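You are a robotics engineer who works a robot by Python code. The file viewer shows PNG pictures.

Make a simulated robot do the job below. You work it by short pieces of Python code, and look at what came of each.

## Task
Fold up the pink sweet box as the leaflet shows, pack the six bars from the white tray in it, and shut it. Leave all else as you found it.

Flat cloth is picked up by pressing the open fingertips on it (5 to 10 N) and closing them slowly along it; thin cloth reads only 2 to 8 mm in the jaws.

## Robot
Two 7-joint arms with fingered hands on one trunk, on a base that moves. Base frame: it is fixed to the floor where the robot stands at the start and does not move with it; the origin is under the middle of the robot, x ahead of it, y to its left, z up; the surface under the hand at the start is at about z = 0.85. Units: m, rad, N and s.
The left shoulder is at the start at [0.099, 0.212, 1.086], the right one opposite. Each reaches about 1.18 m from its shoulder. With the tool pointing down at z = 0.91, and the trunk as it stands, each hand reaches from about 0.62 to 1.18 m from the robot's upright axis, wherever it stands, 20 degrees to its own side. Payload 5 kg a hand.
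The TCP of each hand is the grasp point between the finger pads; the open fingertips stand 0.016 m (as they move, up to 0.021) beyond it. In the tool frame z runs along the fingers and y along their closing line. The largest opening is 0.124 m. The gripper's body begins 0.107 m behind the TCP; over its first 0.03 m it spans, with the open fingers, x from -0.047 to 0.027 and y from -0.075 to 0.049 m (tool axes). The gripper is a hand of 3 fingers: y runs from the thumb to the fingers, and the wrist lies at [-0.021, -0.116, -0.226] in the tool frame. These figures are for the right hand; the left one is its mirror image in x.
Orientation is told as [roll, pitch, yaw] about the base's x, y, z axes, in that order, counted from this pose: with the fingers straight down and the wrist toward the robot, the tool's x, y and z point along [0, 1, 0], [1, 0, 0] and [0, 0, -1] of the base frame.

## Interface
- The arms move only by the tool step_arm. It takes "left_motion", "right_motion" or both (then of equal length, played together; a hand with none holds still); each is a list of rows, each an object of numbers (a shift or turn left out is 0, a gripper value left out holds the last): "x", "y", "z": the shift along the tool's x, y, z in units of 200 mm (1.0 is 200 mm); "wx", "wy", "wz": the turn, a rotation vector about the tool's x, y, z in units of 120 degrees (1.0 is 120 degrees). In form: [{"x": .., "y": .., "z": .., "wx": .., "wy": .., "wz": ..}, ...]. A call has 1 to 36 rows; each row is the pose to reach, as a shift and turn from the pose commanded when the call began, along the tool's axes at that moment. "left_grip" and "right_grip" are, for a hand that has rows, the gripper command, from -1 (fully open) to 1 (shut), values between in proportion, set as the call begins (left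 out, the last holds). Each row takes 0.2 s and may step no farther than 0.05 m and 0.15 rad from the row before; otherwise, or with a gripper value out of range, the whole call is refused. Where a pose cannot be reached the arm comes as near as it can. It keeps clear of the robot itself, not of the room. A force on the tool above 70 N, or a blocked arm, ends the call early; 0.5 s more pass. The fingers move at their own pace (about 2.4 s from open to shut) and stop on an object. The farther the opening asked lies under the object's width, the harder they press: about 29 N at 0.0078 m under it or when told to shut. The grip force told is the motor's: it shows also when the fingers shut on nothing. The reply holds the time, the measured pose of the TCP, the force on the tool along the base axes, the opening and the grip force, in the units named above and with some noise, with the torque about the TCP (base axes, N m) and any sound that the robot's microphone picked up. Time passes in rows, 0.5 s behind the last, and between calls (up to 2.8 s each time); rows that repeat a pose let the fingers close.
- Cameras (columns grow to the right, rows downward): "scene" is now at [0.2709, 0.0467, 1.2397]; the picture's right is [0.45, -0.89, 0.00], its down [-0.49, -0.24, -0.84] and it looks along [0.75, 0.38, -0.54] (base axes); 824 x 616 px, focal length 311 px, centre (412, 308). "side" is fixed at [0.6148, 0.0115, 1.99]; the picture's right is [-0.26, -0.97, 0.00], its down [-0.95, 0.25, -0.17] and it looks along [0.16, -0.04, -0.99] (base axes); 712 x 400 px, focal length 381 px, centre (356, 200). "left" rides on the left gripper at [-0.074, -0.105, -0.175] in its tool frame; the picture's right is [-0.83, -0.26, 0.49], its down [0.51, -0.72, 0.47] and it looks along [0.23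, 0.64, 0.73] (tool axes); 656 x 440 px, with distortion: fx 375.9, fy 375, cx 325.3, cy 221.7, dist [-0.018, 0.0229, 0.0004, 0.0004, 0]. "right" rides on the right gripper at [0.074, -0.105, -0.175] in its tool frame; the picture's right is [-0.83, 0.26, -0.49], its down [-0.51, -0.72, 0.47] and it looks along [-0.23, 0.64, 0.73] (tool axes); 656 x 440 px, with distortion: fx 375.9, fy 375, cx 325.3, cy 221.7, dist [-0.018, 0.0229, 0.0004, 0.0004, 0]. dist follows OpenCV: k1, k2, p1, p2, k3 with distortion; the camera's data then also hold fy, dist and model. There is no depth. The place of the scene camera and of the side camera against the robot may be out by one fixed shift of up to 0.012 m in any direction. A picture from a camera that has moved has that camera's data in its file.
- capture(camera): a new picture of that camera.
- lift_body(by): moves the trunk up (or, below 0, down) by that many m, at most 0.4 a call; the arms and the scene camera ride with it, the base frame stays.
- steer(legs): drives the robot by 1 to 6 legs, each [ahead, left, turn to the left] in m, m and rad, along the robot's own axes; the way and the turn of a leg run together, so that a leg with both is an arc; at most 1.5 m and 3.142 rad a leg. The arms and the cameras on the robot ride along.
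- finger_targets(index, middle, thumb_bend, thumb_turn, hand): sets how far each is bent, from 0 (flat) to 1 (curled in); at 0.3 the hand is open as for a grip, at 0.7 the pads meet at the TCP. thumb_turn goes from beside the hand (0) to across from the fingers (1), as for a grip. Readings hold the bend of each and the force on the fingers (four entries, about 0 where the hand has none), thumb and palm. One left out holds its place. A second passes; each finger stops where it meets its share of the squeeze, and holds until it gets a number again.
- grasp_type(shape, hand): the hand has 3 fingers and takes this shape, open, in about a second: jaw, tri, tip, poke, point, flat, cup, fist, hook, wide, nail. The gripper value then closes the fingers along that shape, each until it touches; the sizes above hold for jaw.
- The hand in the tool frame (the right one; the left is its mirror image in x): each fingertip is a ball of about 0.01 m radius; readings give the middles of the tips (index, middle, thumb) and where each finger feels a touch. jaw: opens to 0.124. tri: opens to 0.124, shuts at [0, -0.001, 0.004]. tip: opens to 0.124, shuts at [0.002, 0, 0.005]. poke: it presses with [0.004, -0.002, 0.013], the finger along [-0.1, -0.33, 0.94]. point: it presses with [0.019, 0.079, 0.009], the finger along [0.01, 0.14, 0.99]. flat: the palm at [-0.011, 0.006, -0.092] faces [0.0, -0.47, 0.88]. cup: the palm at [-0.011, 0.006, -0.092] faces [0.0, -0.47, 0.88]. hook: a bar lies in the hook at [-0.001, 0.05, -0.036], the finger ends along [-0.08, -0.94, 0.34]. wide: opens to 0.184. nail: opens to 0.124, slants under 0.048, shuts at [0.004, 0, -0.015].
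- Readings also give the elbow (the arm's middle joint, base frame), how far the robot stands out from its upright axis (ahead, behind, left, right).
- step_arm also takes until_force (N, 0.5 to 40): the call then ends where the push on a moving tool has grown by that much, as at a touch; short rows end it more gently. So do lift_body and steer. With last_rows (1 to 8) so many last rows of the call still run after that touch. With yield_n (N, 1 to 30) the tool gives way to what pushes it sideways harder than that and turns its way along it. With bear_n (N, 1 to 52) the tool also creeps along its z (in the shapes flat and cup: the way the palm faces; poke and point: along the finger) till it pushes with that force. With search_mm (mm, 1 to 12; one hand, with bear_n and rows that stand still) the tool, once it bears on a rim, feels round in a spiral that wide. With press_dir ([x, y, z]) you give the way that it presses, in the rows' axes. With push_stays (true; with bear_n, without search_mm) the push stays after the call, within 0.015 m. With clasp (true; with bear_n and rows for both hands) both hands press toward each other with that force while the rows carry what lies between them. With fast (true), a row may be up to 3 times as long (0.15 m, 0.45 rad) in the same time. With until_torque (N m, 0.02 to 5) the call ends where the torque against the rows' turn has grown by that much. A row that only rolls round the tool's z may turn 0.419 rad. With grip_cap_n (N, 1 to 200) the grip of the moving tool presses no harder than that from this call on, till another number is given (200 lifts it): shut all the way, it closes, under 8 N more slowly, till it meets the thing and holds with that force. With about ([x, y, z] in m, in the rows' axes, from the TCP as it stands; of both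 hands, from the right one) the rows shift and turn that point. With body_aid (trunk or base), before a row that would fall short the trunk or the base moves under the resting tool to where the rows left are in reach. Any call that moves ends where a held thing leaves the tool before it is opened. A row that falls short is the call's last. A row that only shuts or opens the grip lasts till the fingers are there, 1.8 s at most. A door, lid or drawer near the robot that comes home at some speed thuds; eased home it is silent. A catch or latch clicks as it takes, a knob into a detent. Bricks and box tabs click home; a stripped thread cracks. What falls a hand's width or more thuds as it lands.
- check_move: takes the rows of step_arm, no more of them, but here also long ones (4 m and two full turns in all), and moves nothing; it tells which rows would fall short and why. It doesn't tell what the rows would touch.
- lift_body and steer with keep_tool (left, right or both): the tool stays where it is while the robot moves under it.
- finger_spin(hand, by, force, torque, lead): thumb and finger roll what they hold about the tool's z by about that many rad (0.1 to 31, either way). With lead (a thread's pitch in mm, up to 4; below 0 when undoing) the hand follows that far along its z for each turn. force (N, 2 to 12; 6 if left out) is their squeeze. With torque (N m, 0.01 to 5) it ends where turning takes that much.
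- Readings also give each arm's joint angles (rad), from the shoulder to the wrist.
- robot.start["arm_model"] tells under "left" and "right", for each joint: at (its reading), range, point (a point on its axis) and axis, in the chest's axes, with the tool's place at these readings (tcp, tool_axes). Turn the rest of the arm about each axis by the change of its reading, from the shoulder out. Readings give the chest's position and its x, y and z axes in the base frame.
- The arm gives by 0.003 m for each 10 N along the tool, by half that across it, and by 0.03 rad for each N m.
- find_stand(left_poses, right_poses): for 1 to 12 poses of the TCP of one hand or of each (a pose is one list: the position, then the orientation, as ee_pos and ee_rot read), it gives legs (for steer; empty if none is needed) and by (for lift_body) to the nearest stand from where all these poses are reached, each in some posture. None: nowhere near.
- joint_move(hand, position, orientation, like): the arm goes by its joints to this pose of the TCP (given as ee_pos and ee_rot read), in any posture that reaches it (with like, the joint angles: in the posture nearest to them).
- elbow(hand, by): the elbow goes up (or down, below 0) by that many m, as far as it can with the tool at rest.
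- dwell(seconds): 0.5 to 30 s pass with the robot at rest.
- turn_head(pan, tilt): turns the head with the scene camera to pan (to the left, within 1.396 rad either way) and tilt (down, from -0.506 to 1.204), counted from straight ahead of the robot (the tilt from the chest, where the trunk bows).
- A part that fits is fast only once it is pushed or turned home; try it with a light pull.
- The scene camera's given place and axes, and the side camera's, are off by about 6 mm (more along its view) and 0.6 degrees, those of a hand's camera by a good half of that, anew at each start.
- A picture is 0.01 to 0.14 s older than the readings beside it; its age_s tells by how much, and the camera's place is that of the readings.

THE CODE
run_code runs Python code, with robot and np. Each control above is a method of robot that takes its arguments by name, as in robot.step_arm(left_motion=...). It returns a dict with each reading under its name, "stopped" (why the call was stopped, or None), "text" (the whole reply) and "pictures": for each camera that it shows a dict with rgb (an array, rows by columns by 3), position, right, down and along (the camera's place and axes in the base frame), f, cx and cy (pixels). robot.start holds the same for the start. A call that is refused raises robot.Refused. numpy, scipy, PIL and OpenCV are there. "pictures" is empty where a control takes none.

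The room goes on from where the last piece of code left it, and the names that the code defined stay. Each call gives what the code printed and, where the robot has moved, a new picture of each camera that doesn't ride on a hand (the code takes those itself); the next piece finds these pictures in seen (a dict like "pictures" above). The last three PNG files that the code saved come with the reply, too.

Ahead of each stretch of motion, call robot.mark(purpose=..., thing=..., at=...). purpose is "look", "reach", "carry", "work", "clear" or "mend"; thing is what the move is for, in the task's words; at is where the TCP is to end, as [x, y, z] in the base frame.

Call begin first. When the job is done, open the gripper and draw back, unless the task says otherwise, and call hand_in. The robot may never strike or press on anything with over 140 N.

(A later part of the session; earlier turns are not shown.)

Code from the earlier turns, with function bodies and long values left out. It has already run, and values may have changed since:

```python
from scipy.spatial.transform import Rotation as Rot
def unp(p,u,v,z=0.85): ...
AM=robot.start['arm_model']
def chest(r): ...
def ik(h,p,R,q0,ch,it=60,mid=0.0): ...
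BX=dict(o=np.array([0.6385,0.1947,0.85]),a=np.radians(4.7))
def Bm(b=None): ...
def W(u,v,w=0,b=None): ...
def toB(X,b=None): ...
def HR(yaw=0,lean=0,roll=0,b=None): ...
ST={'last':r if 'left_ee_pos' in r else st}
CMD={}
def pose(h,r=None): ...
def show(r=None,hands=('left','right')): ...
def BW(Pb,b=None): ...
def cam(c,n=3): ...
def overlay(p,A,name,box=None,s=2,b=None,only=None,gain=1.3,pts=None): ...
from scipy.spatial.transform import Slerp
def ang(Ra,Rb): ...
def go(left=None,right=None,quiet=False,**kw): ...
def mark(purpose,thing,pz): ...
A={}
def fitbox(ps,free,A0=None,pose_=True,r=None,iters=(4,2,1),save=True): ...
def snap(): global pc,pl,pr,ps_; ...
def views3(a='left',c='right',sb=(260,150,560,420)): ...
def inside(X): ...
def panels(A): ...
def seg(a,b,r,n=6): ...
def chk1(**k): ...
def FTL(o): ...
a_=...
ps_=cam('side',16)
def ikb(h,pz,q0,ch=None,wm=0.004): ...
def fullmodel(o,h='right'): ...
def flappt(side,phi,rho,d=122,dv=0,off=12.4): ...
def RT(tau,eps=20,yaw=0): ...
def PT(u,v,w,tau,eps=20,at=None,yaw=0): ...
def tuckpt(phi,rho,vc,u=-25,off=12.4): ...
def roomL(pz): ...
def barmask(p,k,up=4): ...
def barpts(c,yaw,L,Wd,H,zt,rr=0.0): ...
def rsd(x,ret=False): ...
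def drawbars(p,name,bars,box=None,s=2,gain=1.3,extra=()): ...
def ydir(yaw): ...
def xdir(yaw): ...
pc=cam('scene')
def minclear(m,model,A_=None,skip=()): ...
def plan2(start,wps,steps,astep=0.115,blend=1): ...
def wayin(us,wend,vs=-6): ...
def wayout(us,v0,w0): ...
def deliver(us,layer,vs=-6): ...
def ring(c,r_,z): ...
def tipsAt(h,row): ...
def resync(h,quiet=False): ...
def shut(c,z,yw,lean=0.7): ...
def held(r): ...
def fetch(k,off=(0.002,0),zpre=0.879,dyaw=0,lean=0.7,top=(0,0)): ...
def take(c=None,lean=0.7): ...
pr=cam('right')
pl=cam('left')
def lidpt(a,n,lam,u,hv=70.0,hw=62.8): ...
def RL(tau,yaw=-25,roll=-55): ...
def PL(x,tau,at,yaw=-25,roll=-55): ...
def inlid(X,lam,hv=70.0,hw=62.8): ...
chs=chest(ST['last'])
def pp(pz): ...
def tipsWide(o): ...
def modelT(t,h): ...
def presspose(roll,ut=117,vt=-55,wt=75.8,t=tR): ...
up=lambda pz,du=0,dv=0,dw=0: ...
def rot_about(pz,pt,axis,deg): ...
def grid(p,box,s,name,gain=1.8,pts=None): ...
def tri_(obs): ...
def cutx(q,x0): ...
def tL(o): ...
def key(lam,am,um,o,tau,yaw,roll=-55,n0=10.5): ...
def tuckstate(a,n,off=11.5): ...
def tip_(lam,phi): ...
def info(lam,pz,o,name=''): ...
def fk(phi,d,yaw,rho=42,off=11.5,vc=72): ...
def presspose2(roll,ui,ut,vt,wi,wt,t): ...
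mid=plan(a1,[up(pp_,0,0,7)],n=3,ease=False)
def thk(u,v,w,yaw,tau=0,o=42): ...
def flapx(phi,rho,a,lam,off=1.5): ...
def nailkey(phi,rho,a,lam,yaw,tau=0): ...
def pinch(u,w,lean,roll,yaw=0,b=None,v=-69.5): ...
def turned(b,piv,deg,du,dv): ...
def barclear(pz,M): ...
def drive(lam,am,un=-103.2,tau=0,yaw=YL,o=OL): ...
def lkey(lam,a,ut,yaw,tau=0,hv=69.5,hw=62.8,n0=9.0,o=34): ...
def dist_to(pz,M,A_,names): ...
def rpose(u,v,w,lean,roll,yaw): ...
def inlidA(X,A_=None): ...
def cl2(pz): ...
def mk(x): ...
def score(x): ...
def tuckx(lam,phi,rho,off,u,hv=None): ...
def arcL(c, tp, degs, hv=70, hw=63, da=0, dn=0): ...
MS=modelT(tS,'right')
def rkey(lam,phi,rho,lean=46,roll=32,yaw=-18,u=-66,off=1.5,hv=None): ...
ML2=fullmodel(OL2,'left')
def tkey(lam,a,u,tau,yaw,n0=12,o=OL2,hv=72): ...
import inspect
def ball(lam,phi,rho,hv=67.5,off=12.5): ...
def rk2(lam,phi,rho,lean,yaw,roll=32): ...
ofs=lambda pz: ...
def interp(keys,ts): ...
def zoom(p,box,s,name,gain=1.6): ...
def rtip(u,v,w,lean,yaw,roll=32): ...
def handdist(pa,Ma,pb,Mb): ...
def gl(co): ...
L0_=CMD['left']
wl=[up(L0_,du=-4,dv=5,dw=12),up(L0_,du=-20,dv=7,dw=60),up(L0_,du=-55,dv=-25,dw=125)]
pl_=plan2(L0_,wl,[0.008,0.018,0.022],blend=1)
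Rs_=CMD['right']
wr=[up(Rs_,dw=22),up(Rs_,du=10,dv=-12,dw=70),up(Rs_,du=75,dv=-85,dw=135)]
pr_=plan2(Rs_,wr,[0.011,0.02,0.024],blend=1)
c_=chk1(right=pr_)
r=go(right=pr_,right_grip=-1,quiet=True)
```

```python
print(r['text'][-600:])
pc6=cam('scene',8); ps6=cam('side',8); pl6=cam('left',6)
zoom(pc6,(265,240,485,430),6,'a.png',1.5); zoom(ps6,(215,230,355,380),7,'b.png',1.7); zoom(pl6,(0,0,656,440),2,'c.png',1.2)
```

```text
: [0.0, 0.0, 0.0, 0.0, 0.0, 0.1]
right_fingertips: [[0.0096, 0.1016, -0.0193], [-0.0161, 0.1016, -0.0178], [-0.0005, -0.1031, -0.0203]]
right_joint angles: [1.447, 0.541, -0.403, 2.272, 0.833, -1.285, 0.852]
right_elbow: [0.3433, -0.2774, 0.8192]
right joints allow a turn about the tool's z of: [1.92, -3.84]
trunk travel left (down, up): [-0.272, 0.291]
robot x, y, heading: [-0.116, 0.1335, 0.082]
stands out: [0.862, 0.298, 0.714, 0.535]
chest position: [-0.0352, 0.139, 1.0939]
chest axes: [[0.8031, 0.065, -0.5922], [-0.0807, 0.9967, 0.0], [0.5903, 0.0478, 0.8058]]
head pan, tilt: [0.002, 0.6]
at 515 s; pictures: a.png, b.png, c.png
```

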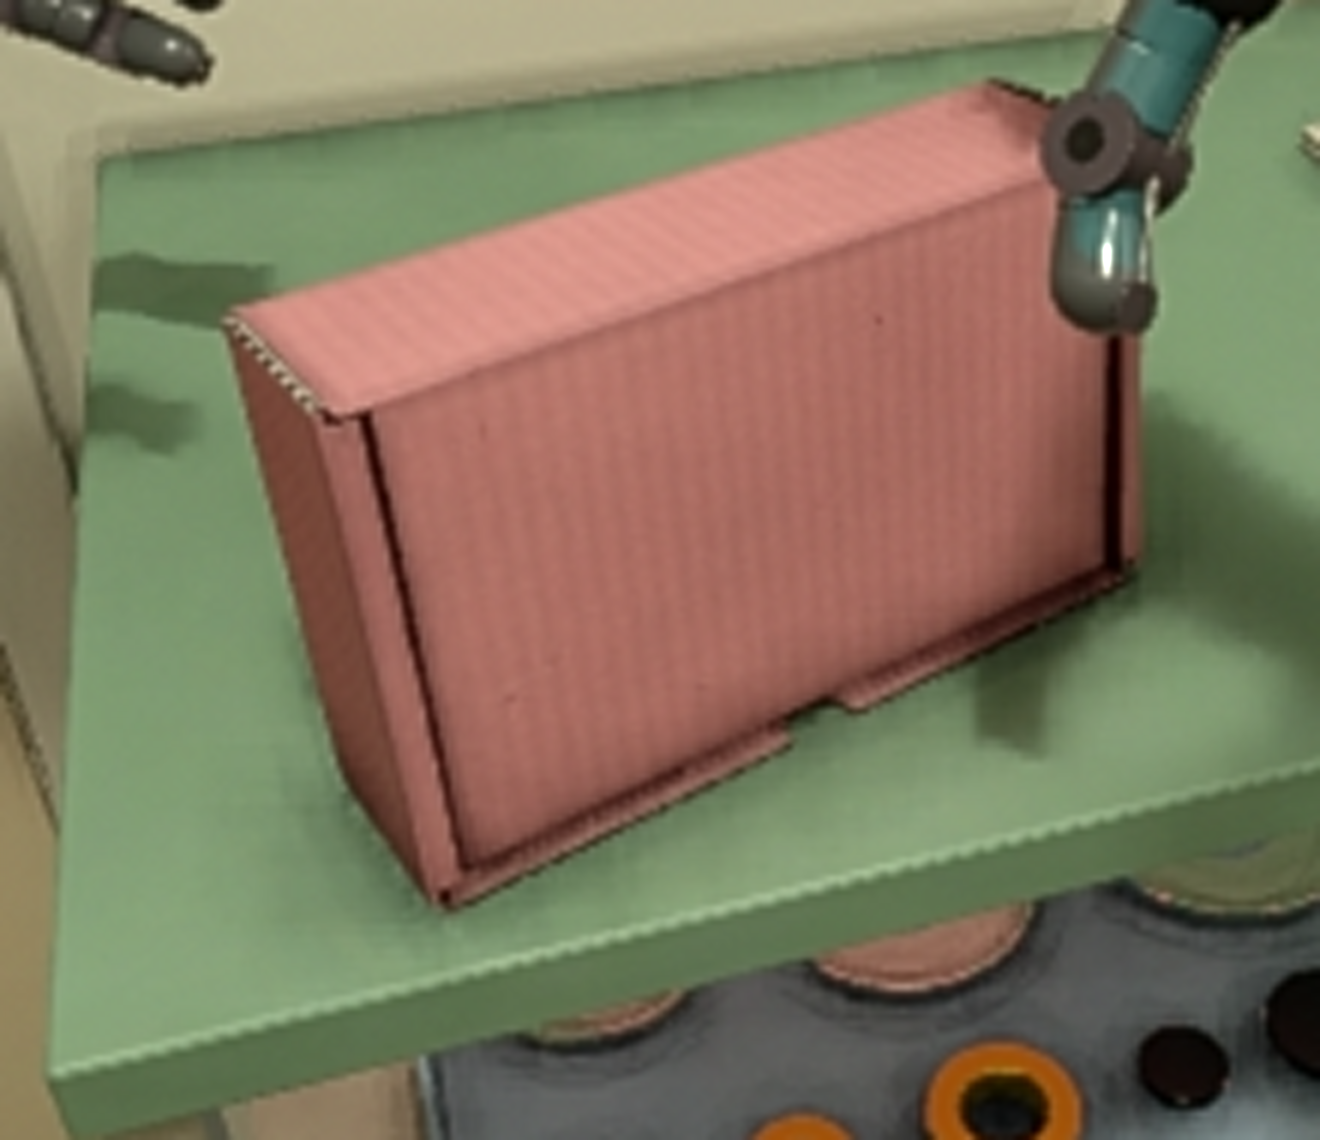

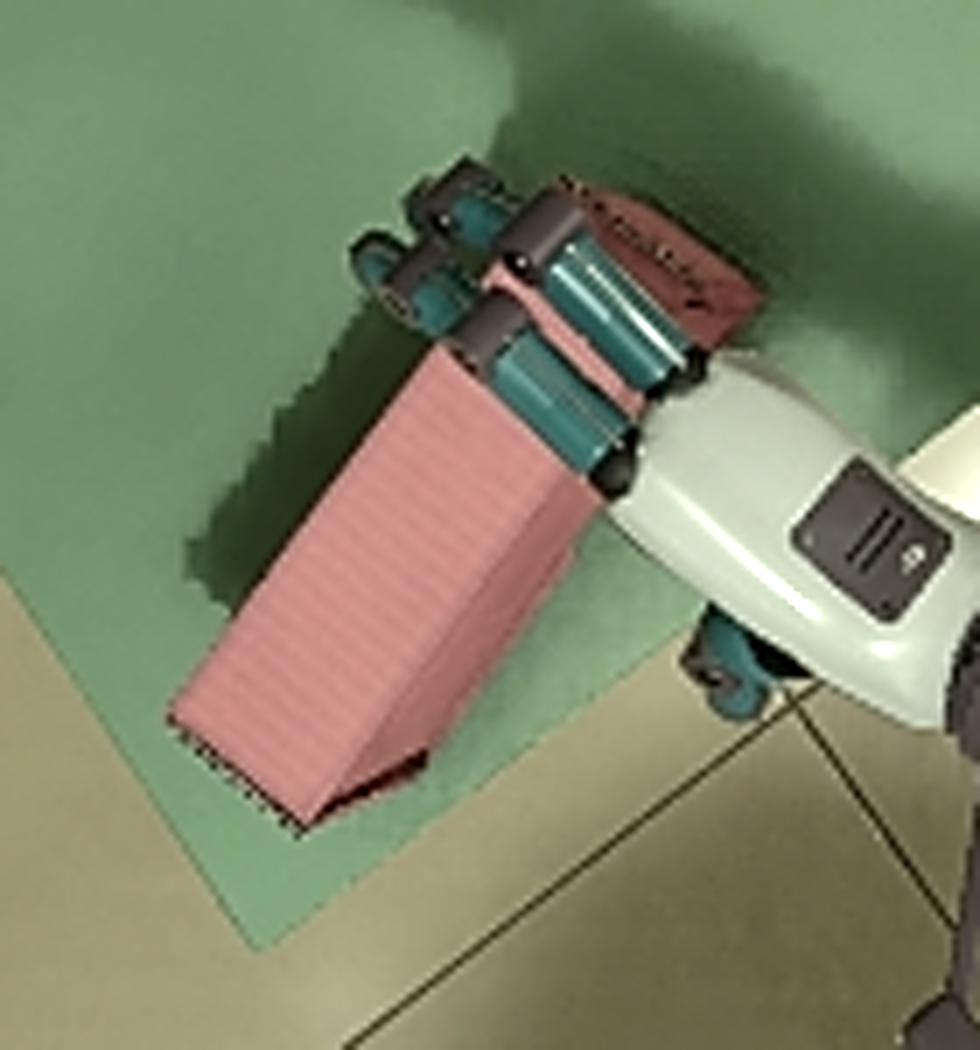

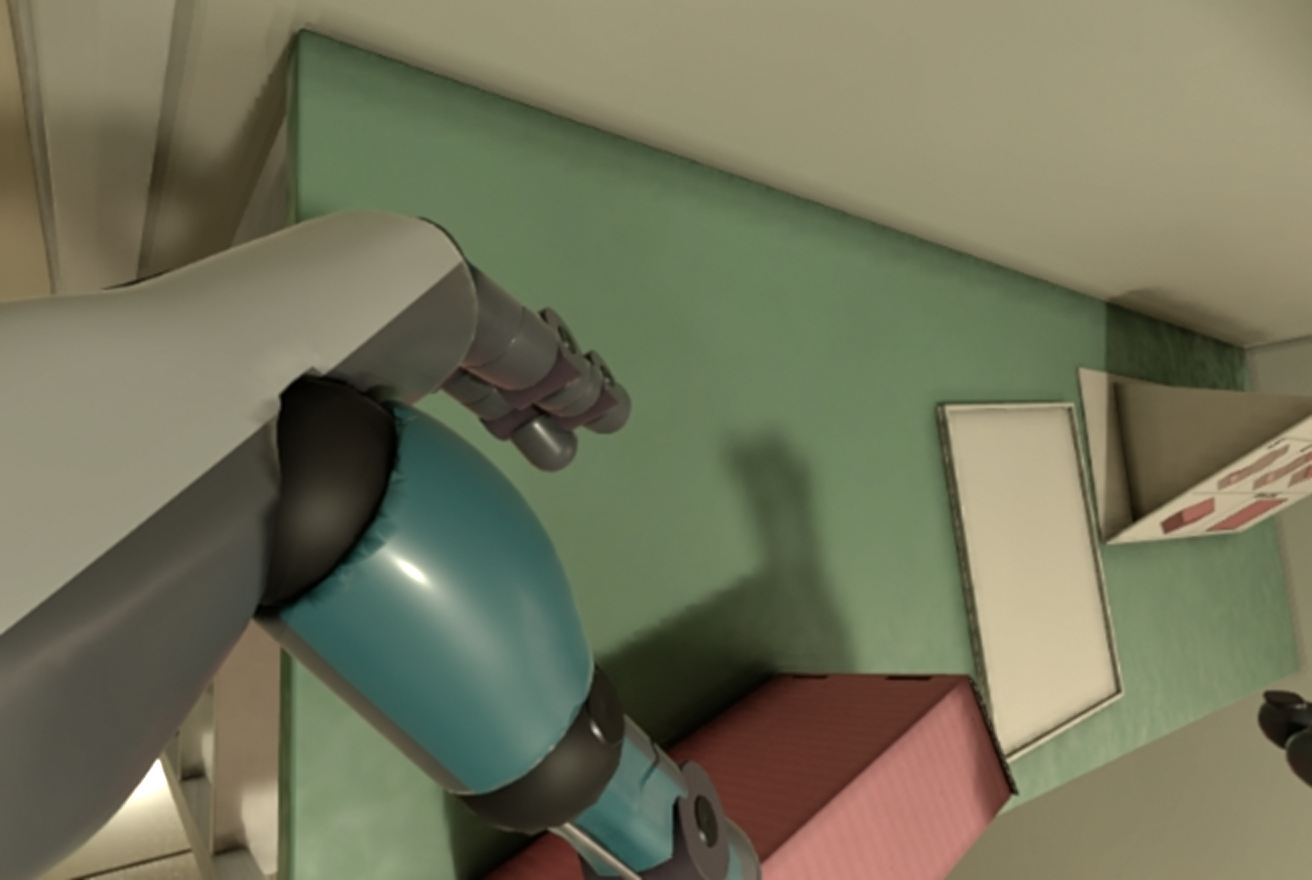

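```python
print(BX)
BXbad=dict(BX)
A.update(lid=92,b=90,f=90,tuck=88,pitch=88,lift=0,bank=0)
# first guess from the two bottom corners seen by the scene camera
def px(x,y): return np.array([265+x/6,240+y/6])
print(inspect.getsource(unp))
c1_=unp(pc6,px(445,905),0.852); c2_=unp(pc6,px(1140,572),0.852); c3_=unp(pc6,px(345,775),0.852)
print(c1_,c2_,c3_,np.linalg.norm(c1_-c2_),np.linalg.norm(c1_-c3_))
du=(c2_-c1_)/np.linalg.norm(c2_-c1_); a_=np.arctan2(du[1],du[0])+np.pi/2
BX['a']=a_; mid=(c1_+c2_)/2; o_=mid+Bm()[:,1]*(69.1+64)/1000; BX['o']=np.array([o_[0],o_[1],BXbad['o'][2]])
print(BX,np.degrees(a_))
fitbox([pc6,ps6,pr,pl6],['pitch','lift'],iters=(4,2,1))
print(BX,np.degrees(BX['a']),A)
for n,P_ in (('f',panels(A)['f']),('b',panels(A)['b'])): print(n,P_.round(1).tolist(),inside(BW(P_)).round(0).tolist())
A0_=dict(A,pitch=0,lift=0); print('upright',inside(BW(panels(A0_)['f'][:2])).round(0),inside(BW(panels(A0_)['b'])).round(0))
overlay(pc6,A,'a.png',box=(265,240,485,430),s=5); overlay(ps6,A,'b.png',box=(200,200,380,380),s=5); overlay(pl6,A,'c.png')
show()
```

```text
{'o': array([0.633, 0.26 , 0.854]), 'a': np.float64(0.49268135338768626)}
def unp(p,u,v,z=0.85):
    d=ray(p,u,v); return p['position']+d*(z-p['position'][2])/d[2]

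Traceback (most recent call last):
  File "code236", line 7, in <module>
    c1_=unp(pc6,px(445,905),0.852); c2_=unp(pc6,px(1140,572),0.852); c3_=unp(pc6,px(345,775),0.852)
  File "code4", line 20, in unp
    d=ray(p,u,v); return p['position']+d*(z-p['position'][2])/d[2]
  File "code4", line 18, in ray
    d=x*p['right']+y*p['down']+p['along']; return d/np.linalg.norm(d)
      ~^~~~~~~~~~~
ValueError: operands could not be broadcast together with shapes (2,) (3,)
at 515 s; pictures: none, as the robot has not moved
```

```python
c1_=unp(pc6,*px(445,905),0.852); c2_=unp(pc6,*px(1140,572),0.852); c3_=unp(pc6,*px(345,775),0.852)
print(c1_,c2_,c3_,np.linalg.norm(c1_-c2_),np.linalg.norm(c1_-c3_))
du_=(c2_-c1_)/np.linalg.norm(c2_-c1_); a_=np.arctan2(du_[1],du_[0])+np.pi/2
BX['a']=a_; mid_=(c1_+c2_)/2; o_=mid_+Bm()[:,1]*(69.1+64)/1000; BX['o']=np.array([o_[0],o_[1],BXbad['o'][2]])
print(BX,np.degrees(a_))
fitbox([pc6,ps6,pr,pl6],['pitch','lift'],iters=(4,2,1))
print(BX,np.degrees(BX['a']),A)
for n,P_ in (('f',panels(A)['f']),('b',panels(A)['b'])): print(n,P_.round(1).tolist(),inside(BW(P_)).round(0).tolist())
A0_=dict(A,pitch=0,lift=0); print('upright',inside(BW(panels(A0_)['f'][:2])).round(0),inside(BW(panels(A0_)['b'])).round(0))
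overlay(pc6,A,'a.png',box=(265,240,485,430),s=5); overlay(ps6,A,'b.png',box=(200,200,380,380),s=5); overlay(pl6,A,'c.png')
show()
```

```text
[0.474 0.289 0.852] [0.621 0.109 0.852] [0.516 0.329 0.852] 0.23273187470908188 0.058099043914963726
{'o': array([0.65 , 0.283, 0.854]), 'a': np.float64(0.6831235375306578)} 39.140095586553386
shift [-4.6 -3.9] turn 0.41 {'pitch': 84.0, 'lift': -1.1} info [2.85 2.81 1.77 4.77 2.92]
{'o': array([0.644, 0.284, 0.854]), 'a': np.float64(0.690231255135491)} 39.54733780728116 {'f': 90, 'dR': 93, 'b': 90, 'lid': 92, 'ebR': 90, 'ebL': 90, 'dL': 90, 'efL': 90, 'sL': 90, 'iL': 180, 'efR': 90, 'sR': 90, 'iR': 180, 'tuck': 88, 'pitch': np.float64(84.01075634033346), 'bank': 0, 'lift': np.float64(-1.1115498885106656)}
f [[-113.3, -69.9, -1.1], [113.3, -69.9, -1.1], [113.3, -132.3, 5.5], [10.8, -132.3, 5.5], [6.9, -124.0, 4.6], [0.0, -121.1, 4.3], [-6.9, -124.0, 4.6], [-10.8, -132.3, 5.5], [-113.3, -132.3, 5.5]] [[79.0, 74.0], [147.0, 289.0], [88.0, 308.0], [57.0, 211.0], [64.0, 204.0], [64.0, 197.0], [60.0, 191.0], [50.0, 190.0], [20.0, 92.0]]
b [[-113.3, -55.5, 136.4], [113.3, -55.5, 136.4], [113.3, -117.9, 143.0], [-113.3, -117.9, 143.0]] [[93.0, 69.0], [161.0, 285.0], [102.0, 304.0], [33.0, 88.0]]
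upright [[ 80.  73.]
 [148. 289.]] [[212.  32.]
 [280. 248.]
 [280. 248.]
 [212.  32.]]
t 508.0 stopped: None
left B [-93.6  75.7 181.6] ylr [-27.3 -33.9 -64.7] F(B) [-0.6  0.7 -1.2] open 0.117 grip 0.0 jaw q [-0.3   2.05  0.91  1.77  2.42 -0.68  1.09]
    tipsB [[-59.0, 127.8, 147.9], [-73.3, 122.0, 128.4], [-119.8, 22.5, 221.2]] ff [0.1, 0.0, 0.1, 0.0, 0.0, 0.0]
right B [  42.8 -118.7  212. ] ylr [-21.6  30.1  32.1] F(B) [-0.3  0.9  0.1] open 0.1834 grip 0.1 wide q [ 1.45  0.54 -0.4   2.27  0.83 -1.28  0.85]
    tipsB [[73.1, -47.8, 281.6], [95.4, -48.5, 268.7], [17.2, -213.6, 174.9]] ff [0.0, 0.0, 0.0, 0.0, 0.0, 0.1]
  > right joints allow a turn about the tool's z of: [1.92, -3.84]
at 515 s; pictures: a.png, b.png, c.png
```

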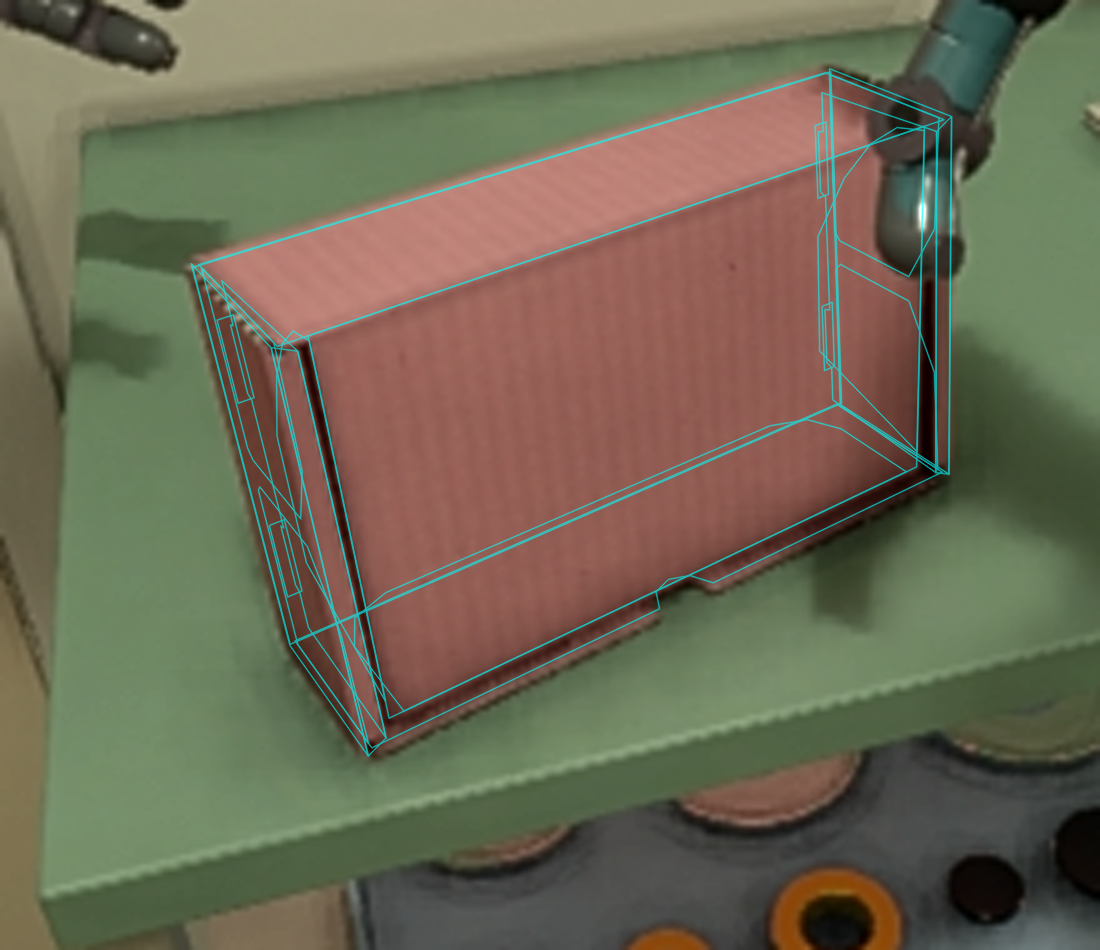

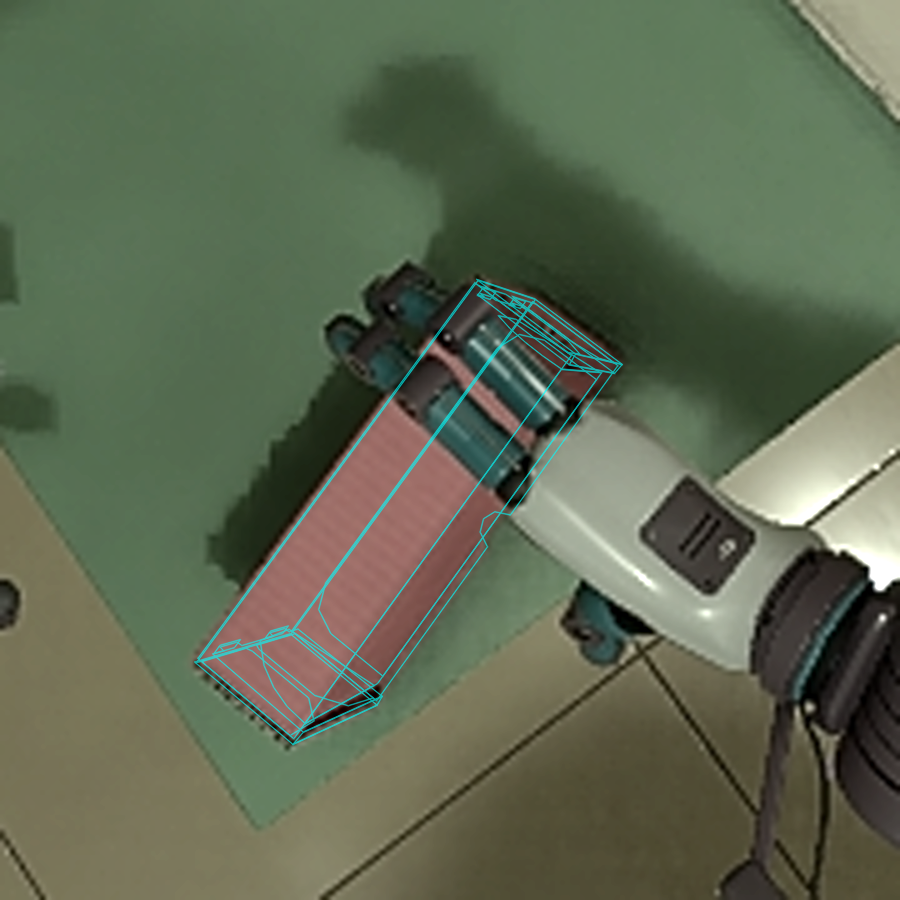

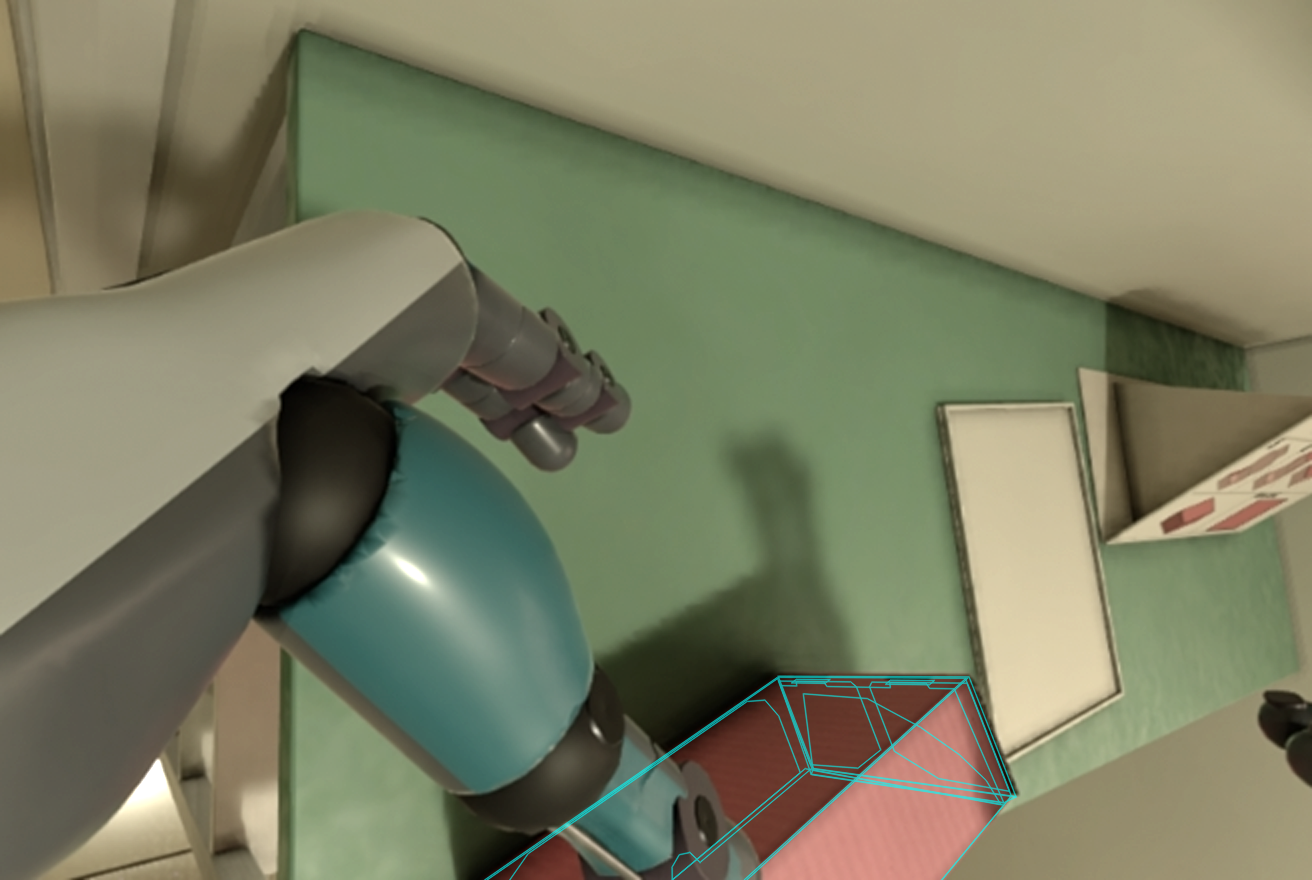

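```python
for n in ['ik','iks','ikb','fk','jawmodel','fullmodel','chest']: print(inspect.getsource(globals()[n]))
print({k:[(np.round(p*1000).tolist(),r_) for p,r_ in v][::3] for k,v in MS.items()})
print(robot.start['arm_model']['left'].keys() if isinstance(robot.start['arm_model']['left'],dict) else type(robot.start['arm_model']['left']))
for h in ('left','right'): print(h,(Bm().T@pose(h)[1]).round(2).T.tolist())
```

```text
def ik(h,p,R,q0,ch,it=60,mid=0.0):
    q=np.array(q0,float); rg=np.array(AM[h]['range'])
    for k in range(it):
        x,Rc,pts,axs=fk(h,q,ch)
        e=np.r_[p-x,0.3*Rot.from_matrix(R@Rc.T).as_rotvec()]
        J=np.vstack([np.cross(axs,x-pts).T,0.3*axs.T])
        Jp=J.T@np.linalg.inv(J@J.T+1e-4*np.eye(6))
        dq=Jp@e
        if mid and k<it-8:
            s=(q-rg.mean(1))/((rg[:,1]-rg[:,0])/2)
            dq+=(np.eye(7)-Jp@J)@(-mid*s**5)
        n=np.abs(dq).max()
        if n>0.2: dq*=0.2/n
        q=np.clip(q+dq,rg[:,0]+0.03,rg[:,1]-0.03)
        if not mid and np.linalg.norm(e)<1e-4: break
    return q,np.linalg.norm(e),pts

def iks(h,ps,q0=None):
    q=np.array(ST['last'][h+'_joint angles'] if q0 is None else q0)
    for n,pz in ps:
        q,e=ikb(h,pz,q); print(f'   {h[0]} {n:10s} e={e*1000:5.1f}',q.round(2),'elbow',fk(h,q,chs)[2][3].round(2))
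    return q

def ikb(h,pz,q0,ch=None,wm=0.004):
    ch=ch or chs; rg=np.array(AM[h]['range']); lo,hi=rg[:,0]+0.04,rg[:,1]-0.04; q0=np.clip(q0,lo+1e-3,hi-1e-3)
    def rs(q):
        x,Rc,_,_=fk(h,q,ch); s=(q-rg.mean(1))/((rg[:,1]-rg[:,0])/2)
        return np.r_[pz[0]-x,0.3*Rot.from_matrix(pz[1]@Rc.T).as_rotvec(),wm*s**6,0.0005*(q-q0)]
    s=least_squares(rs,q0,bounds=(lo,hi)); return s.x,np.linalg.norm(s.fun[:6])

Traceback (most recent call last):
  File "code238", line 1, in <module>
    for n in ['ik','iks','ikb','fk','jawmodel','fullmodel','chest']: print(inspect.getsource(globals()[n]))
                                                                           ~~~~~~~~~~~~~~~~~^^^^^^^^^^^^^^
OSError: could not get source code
at 515 s; pictures: none, as the robot has not moved
```

```python
print(chs)
print({k:[(np.round(p*1000).tolist(),r_) for p,r_ in v][::3] for k,v in MS.items()})
for h in ('left','right'): print(h,(Bm().T@pose(h)[1]).round(2).T.tolist(),AM[h]['range'])
chs=chest(ST['last']); print(chs)
for h in ('left','right'):
    x_,Rc_,pts_,_=fk(h,np.array(ST['last'][h+'_joint angles']),chs); print(x_,pose(h)[0],pts_.round(2).tolist())
```

```text
(array([-0.035,  0.14 ,  1.095]), array([[ 0.803, -0.081,  0.59 ],
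       [ 0.065,  0.997,  0.048],
       [-0.592,  0.   ,  0.806]]))
{'idx': [([9.0, 7.0, 6.0], 10), ([9.0, 24.0, -19.0], 12), ([9.0, 39.0, -50.0], 12), ([10.0, 45.0, -97.0], 12)], 'mid': [([-14.0, 3.0, 3.0], 10), ([-14.0, 24.0, -19.0], 12), ([-14.0, 39.0, -50.0], 12), ([-16.0, 45.0, -97.0], 12)], 'th': [([0.0, -4.0, 1.0], 11), ([0.0, -20.0, -22.0], 12.5), ([0.0, -32.0, -60.0], 12.5), ([0.0, -27.0, -97.0], 19)], 'palm': [([10.0, 35.0, -100.0], 21), ([5.0, -22.0, -130.0], 21), ([-16.0, 35.0, -100.0], 21), ([-20.0, -22.0, -130.0], 21)], 'wrist': [([-21.0, -80.0, -165.0], 40), ([-21.0, -116.0, -226.0], 62)], 'cam': [([-21.0, -90.0, -180.0], 8), ([74.0, -105.0, -175.0], 8)]}
left [[-0.61, -0.25, -0.75], [0.38, 0.74, -0.56], [0.69, -0.63, -0.36]] [[-1.15192, 2.96706], [-0.40143, 2.56563], [-2.56563, 2.56563], [0.03491, 2.51327], [-2.86234, 2.86234], [-2.00713, 2.00713], [-3.00197, 3.00197]]
right [[-0.89, 0.06, 0.46], [0.32, 0.8, 0.5], [-0.34, 0.59, -0.73]] [[-1.15192, 2.96706], [-0.40143, 2.56563], [-2.56563, 2.56563], [0.03491, 2.51327], [-2.86234, 2.86234], [-2.00713, 2.00713], [-3.00197, 3.00197]]
(array([-0.035,  0.139,  1.094]), array([[ 0.803, -0.081,  0.59 ],
       [ 0.065,  0.997,  0.048],
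       [-0.592,  0.   ,  0.806]]))
[0.642 0.404 1.035] [0.643 0.405 1.035] [[-0.03, 0.27, 1.08], [-0.04, 0.35, 1.08], [0.01, 0.48, 1.12], [0.14, 0.78, 1.21], [0.28, 0.74, 1.2], [0.55, 0.6, 1.16], [0.57, 0.57, 1.13]]
[0.58  0.175 1.065] [0.58  0.176 1.066] [[-0.01, 0.01, 1.08], [-0.0, -0.07, 1.08], [0.09, -0.14, 1.0], [0.34, -0.28, 0.82], [0.4, -0.2, 0.93], [0.44, -0.02, 1.16], [0.48, 0.02, 1.15]]
at 515 s; pictures: none, as the robot has not moved
```

```python
DP,HP=115,26
def pivot(p,d=DP,h=HP):
    a=np.radians(p); return np.array([-69.1+d*np.cos(a)-h*np.sin(a),-1.1*p/84+d*np.sin(a)+h*np.cos(a)])
CT={'right':np.array([0.005,0.001,0.0036]),'left':np.array([-0.005,0.001,0.0036])}
FD={'right':np.array([-0.1,-0.33,0.94]),'left':np.array([0.1,-0.33,0.94])}
SG={'right':1,'left':-1}
def pkey(h,p,ua,R,dv=0,dw=0):
    v_,w_=pivot(p); return W(SG[h]*ua,v_+dv,w_+dw)-R@CT[h],R
def pokemodel(h):
    m=1 if h=='right' else -1; v=lambda x,y,z:np.array([m*x,y,z])/1000
    M={k:v_ for k,v_ in fullmodel(0,h).items() if k in('palm','wrist','cam')}
    M['idx']=seg(v(8,12,-24),v(10,28,-55),13,3)+seg(v(10,28,-55),v(10,40,-97),13,3)
    M['fist']=[(v(-22,y,z),14) for y in(-45,-20,10,36) for z in (-28,-60)]+[(v(8,-45,-30),14),(v(8,-20,-28),14)]
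    return M
PM={h:pokemodel(h) for h in SG}
def clear_(h,pz):
    X=np.vstack([toB(pz[0]+np.array([p for p,_ in v])@pz[1].T) for v in PM[h].values()]); rr=np.concatenate([[q for _,q in v] for v in PM[h].values()])
    return (X[:,2]-rr+3.8).min(),(SG[h]*X[:,0]-rr-120).min()
import itertools,time
t0=time.time(); OUT={}
for h,grid_ in (('left',itertools.product((-45,-30,-15,0,15),(-30,-15,0,15),(-40,-50,-60,-70))),('right',itertools.product((-35,-20,-5,10),(-10,5,20,35),(40,50,60)))):
    OUT[h]=[]; q0=np.array(ST['last'][h+'_joint angles']); rg=np.array(AM[h]['range'])
    for y,l,ro in grid_:
        R=HR(y,l,ro); fd=Bm().T@R@FD[h]; an=np.degrees(np.arccos(-SG[h]*fd[0]/np.linalg.norm(fd)))
        tc,wc=clear_(h,pkey(h,0,130,R))
        if an>52 or tc<5 or wc<4: continue
        q=q0; es=[]; mg=9
        for p in (84,45,0):
            q,e,_=ik(h,*pkey(h,p,130,R),q,chs,it=40,mid=0.05); es.append(e*1000); mg=min(mg,np.minimum(q-rg[:,0],rg[:,1]-q).min())
        OUT[h].append((round(max(es),1),round(mg,2),(y,l,ro),round(an),round(tc),round(wc),round(np.degrees(ang(R,pose(h)[1])))))
    for o in sorted(OUT[h],key=lambda o:(o[0]>1,o[6]))[:22]: print(h,o)
print(time.time()-t0)
```

```text
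left (np.float64(11.1), np.float64(0.03), (0, -15, -50), 49, 6, 16, 31)
left (np.float64(8.3), np.float64(0.03), (-15, 0, -60), 49, 8, 16, 36)
left (np.float64(70.6), np.float64(0.03), (0, 0, -50), 49, 15, 16, 43)
left (np.float64(88.0), np.float64(0.03), (0, 0, -60), 40, 8, 19, 43)
left (np.float64(6.0), np.float64(0.03), (15, -15, -40), 50, 13, 5, 43)
left (np.float64(53.9), np.float64(0.03), (15, -15, -50), 40, 6, 9, 43)
left (np.float64(92.7), np.float64(0.03), (15, 0, -50), 44, 15, 7, 52)
left (np.float64(121.0), np.float64(0.03), (15, 0, -60), 35, 8, 11, 53)
right (np.float64(0.0), np.float64(0.69), (-5, 5, 50), 47, 11, 16, 37)
right (np.float64(0.0), np.float64(0.59), (-20, -10, 50), 40, 9, 4, 44)
right (np.float64(0.0), np.float64(0.52), (-5, -10, 50), 46, 9, 16, 48)
1.5589213371276855
at 515 s; pictures: none, as the robot has not moved
```

```python
h='left'; q0=np.array(ST['last'][h+'_joint angles']); rg=np.array(AM[h]['range'])
t0=time.time()
for p in (84,45,0):
    res_=[]
    for y,l,ro in itertools.product((-30,-20,-10,0,10,20),(-25,-15,-5,5,15),(-45,-55,-65,-75)):
        R=HR(y,l,ro); fd=Bm().T@R@FD[h]; an=np.degrees(np.arccos(fd[0]/np.linalg.norm(fd)))
        tc,wc=clear_(h,pkey(h,p,130,R))
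        if an>54 or tc<3 or wc<4: continue
        q,e=ikb(h,pkey(h,p,133,R),q0)
        res_.append((round(float(e)*1000,1),round(float(np.minimum(q-rg[:,0],rg[:,1]-q).min()),2),(y,l,ro),round(an),round(tc),round(wc),q.round(2).tolist()))
    print(p,len(res_))
    for o in sorted(res_,key=lambda o:(o[0]>1,-o[1],o[0]))[:12]: print('  ',o)
print(time.time()-t0)
```

```text
84 82
   (0.0, 0.19, (-30, 15, -75), 50, 61, 9, [-0.31, 1.77, 0.59, 2.32, 1.81, 0.32, 0.82])
   (0.1, 0.18, (-30, 5, -75), 52, 82, 10, [-0.12, 1.81, 0.43, 2.33, 1.94, 0.23, 0.9])
   (0.1, 0.14, (-30, 15, -65), 53, 83, 12, [0.11, 2.01, 0.14, 2.37, 2.07, 0.44, 0.65])
   (0.1, 0.13, (-20, -25, -75), 47, 75, 16, [-0.44, 1.71, 0.96, 2.39, 1.09, -0.36, 2.28])
   (0.1, 0.12, (-20, -15, -65), 53, 86, 14, [-0.38, 1.74, 0.94, 2.4, 1.05, -0.45, 2.13])
   (0.1, 0.12, (-10, -25, -55), 53, 87, 14, [-0.31, 1.82, 0.99, 2.4, 1.26, -0.73, 2.19])
   (0.1, 0.11, (0, -25, -45), 54, 94, 14, [-0.34, 1.9, 1.1, 2.41, 1.28, -0.97, 2.32])
   (0.2, 0.1, (-20, -15, -75), 46, 79, 17, [-0.6, 1.69, 1.08, 2.41, 0.69, -0.33, 2.48])
   (0.1, 0.09, (-20, 15, -75), 41, 61, 18, [-0.01, 1.99, 0.17, 2.43, 2.17, 0.69, 0.59])
   (0.1, 0.08, (-20, -5, -65), 51, 92, 15, [-0.49, 1.71, 1.02, 2.43, 0.69, -0.43, 2.3])
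   (0.1, 0.08, (-20, -5, -75), 45, 85, 17, [0.15, 2.16, 0.05, 2.43, 2.27, 0.54, 0.95])
   (0.1, 0.08, (-20, 5, -75), 43, 82, 18, [0.09, 2.09, 0.09, 2.43, 2.24, 0.64, 0.77])
45 82
   (0.0, 0.38, (-30, 15, -75), 50, 44, 9, [-0.32, 1.86, 0.55, 2.13, 1.44, 0.4, 1.25])
   (0.0, 0.33, (-30, 15, -65), 53, 66, 12, [-0.28, 1.81, 0.62, 2.18, 1.8, 0.17, 0.82])
   (0.0, 0.31, (-20, -25, -75), 47, 58, 16, [-0.3, 1.79, 0.75, 2.2, 1.48, -0.22, 1.88])
   (0.0, 0.3, (-20, -15, -65), 53, 69, 14, [-0.32, 1.79, 0.82, 2.21, 1.3, -0.32, 1.84])
   (0.0, 0.29, (-10, -25, -55), 53, 71, 14, [-0.26, 1.86, 0.85, 2.22, 1.39, -0.61, 1.99])
   (0.1, 0.29, (-20, -15, -75), 46, 63, 17, [-0.54, 1.74, 0.98, 2.23, 0.97, -0.19, 2.19])
   (0.0, 0.28, (-20, 15, -75), 41, 44, 18, [-0.25, 1.86, 0.46, 2.24, 2.03, 0.48, 0.69])
   (0.0, 0.27, (-20, -5, -75), 45, 68, 17, [0.03, 2.04, 0.18, 2.24, 2.1, 0.38, 1.07])
   (0.0, 0.27, (-20, 5, -75), 43, 65, 18, [-0.05, 1.97, 0.26, 2.25, 2.08, 0.46, 0.87])
   (0.0, 0.27, (0, -25, -45), 54, 77, 14, [-0.29, 1.92, 0.96, 2.24, 1.33, -0.85, 2.15])
   (0.0, 0.26, (-20, -5, -65), 51, 75, 15, [-0.47, 1.75, 0.95, 2.25, 0.86, -0.29, 2.1])
   (0.0, 0.25, (-10, -25, -65), 45, 64, 18, [-0.4, 1.78, 0.95, 2.26, 1.17, -0.5, 2.21])
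0 18
   (0.0, 0.39, (0, -25, -45), 54, 4, 14, [-0.38, 1.95, 0.86, 2.12, 1.25, -0.69, 2.11])
   (0.0, 0.33, (10, -25, -45), 46, 4, 12, [-0.51, 1.94, 1.02, 2.19, 1.07, -0.85, 2.39])
   (0.0, 0.32, (-10, -5, -55), 51, 9, 15, [-0.59, 1.83, 0.98, 2.19, 0.59, -0.49, 2.32])
   (0.0, 0.32, (0, -15, -45), 54, 10, 14, [-0.48, 1.92, 0.96, 2.19, 0.95, -0.76, 2.24])
   (0.1, 0.28, (-10, 5, -55), 49, 8, 16, [-0.68, 1.82, 1.03, 2.23, 0.23, -0.53, 2.49])
   (0.1, 0.28, (20, -25, -45), 40, 4, 6, [-0.64, 1.95, 1.18, 2.24, 0.95, -1.03, 2.63])
   (0.0, 0.26, (0, -5, -45), 54, 16, 14, [-0.55, 1.91, 1.01, 2.26, 0.67, -0.83, 2.35])
   (0.0, 0.26, (10, -15, -45), 48, 10, 11, [-0.59, 1.93, 1.09, 2.25, 0.83, -0.95, 2.48])
   (0.1, 0.24, (0, -5, -55), 45, 9, 18, [-0.68, 1.85, 1.07, 2.27, 0.44, -0.72, 2.56])
   (0.0, 0.21, (0, 5, -45), 54, 15, 14, [-0.61, 1.91, 1.02, 2.31, 0.4, -0.91, 2.43])
   (0.1, 0.21, (0, 5, -55), 45, 8, 18, [-0.73, 1.85, 1.07, 2.3, 0.17, -0.8, 2.64])
   (0.1, 0.21, (10, -5, -45), 49, 16, 10, [-0.64, 1.95, 1.11, 2.3, 0.6, -1.05, 2.53])
23.984026432037354
at 515 s; pictures: none, as the robot has not moved
```

```python
RLs,RLe=HR(-17,-20,-68),HR(2,-13,-50); RRk=HR(-5,5,50)
def RLp(p): return Slerp([0,84],Rot.from_matrix([RLe,RLs]))([np.clip(p,0,84)]).as_matrix()[0]
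for p in (84,60,40,20,0):
    R=RLp(p); fd=Bm().T@R@FD['left']; print(p,round(np.degrees(np.arccos(fd[0]/np.linalg.norm(fd)))),(R.T@Bm()[:,0]).round(2),np.round(clear_('left',pkey('left',p,130,R))))
resync('left'); resync('right')
print(chk1(left=[pkey('left',84,150,RLs),pkey('left',84,126,RLs)]+[pkey('left',p,126,RLp(p)) for p in (60,40,20,0)]+[pkey('left',0,150,RLe,dw=30)]))
print(chk1(right=[pkey('right',84,150,RRk),pkey('right',84,126,RRk)]+[pkey('right',p,126,RRk) for p in (60,40,20,0)]+[pkey('right',0,150,RRk,dw=30)]))
ok_=all('every row' in chk1(**{h:[pkey(h,84,145,R)]}) for h,R in (('left',RLs),('right',RRk)))
print(ok_)
if ok_:
    mark('mend','pink sweet box',pkey('right',84,134,RRk))
    r=robot.grasp_type(shape='poke',hand='right'); ST['last']=r
    mark('mend','pink sweet box',pkey('left',84,134,RLs))
    r=robot.grasp_type(shape='poke',hand='left'); ST['last']=r
    show(); print(r['left_fingertips'],r['right_fingertips'],r['left_bend'],r['right_bend'])
    snap(); views3(sb=(200,110,560,420))
```

```text
84 49 [-0.45  0.27  0.85] [81. 16.]
60 47 [-0.51  0.19  0.84] [82. 17.]
40 47 [-0.55  0.11  0.83] [67. 17.]
20 47 [-0.6   0.04  0.8 ] [41. 17.]
0 48 [-0.64 -0.03  0.77] [ 8. 17.]
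left cmd [-94.1  75.4 181.9] [-27.1 -33.8 -64.6] meas [-93.6  75.7 181.6] [-27.3 -33.9 -64.7]
right cmd [  43.4 -119.4  212.9] [-21.7  30.   32. ] meas [  42.8 -118.7  212. ] [-21.6  30.1  32.1]
every row is in reach
every row is in reach
True
t 522.7 stopped: None
left B [-93.7  75.4 181.7] ylr [-27.3 -33.8 -64.7] F(B) [ 0.1 -0.1  0.3] open 0.0 grip 0.1 poke q [-0.3   2.05  0.91  1.78  2.42 -0.68  1.09]
    tipsB [[-89.9, 73.3, 186.1], [-141.0, 103.0, 193.4], [-108.3, 112.7, 210.3]] ff [0.0, 0.0, 0.0, 0.0, 0.1, 0.0]
right B [  42.8 -118.5  212. ] ylr [-21.6  30.1  32.1] F(B) [ 0.6 -0.2  0.4] open 0.0002 grip 0.2 poke q [ 1.45  0.54 -0.4   2.27  0.83 -1.28  0.85]
    tipsB [[36.5, -114.7, 211.5], [72.5, -156.3, 245.7], [49.6, -152.1, 250.4]] ff [0.0, 0.1, 0.0, 0.1, 0.0, 0.0]
[[-0.0051, -0.0026, 0.0024], [0.0131, -0.0042, -0.0543], [-0.0219, 0.006, -0.0436]] [[0.0055, 0.0008, 0.0047], [-0.0133, -0.004, -0.0571], [0.0094, -0.0055, -0.0503]] [0.72, 0.92, 1.0, 0.83] [0.71, 0.93, 1.0, 1.0]
at 523 s; pictures: scene, side, a.png, c.png, b.png
```

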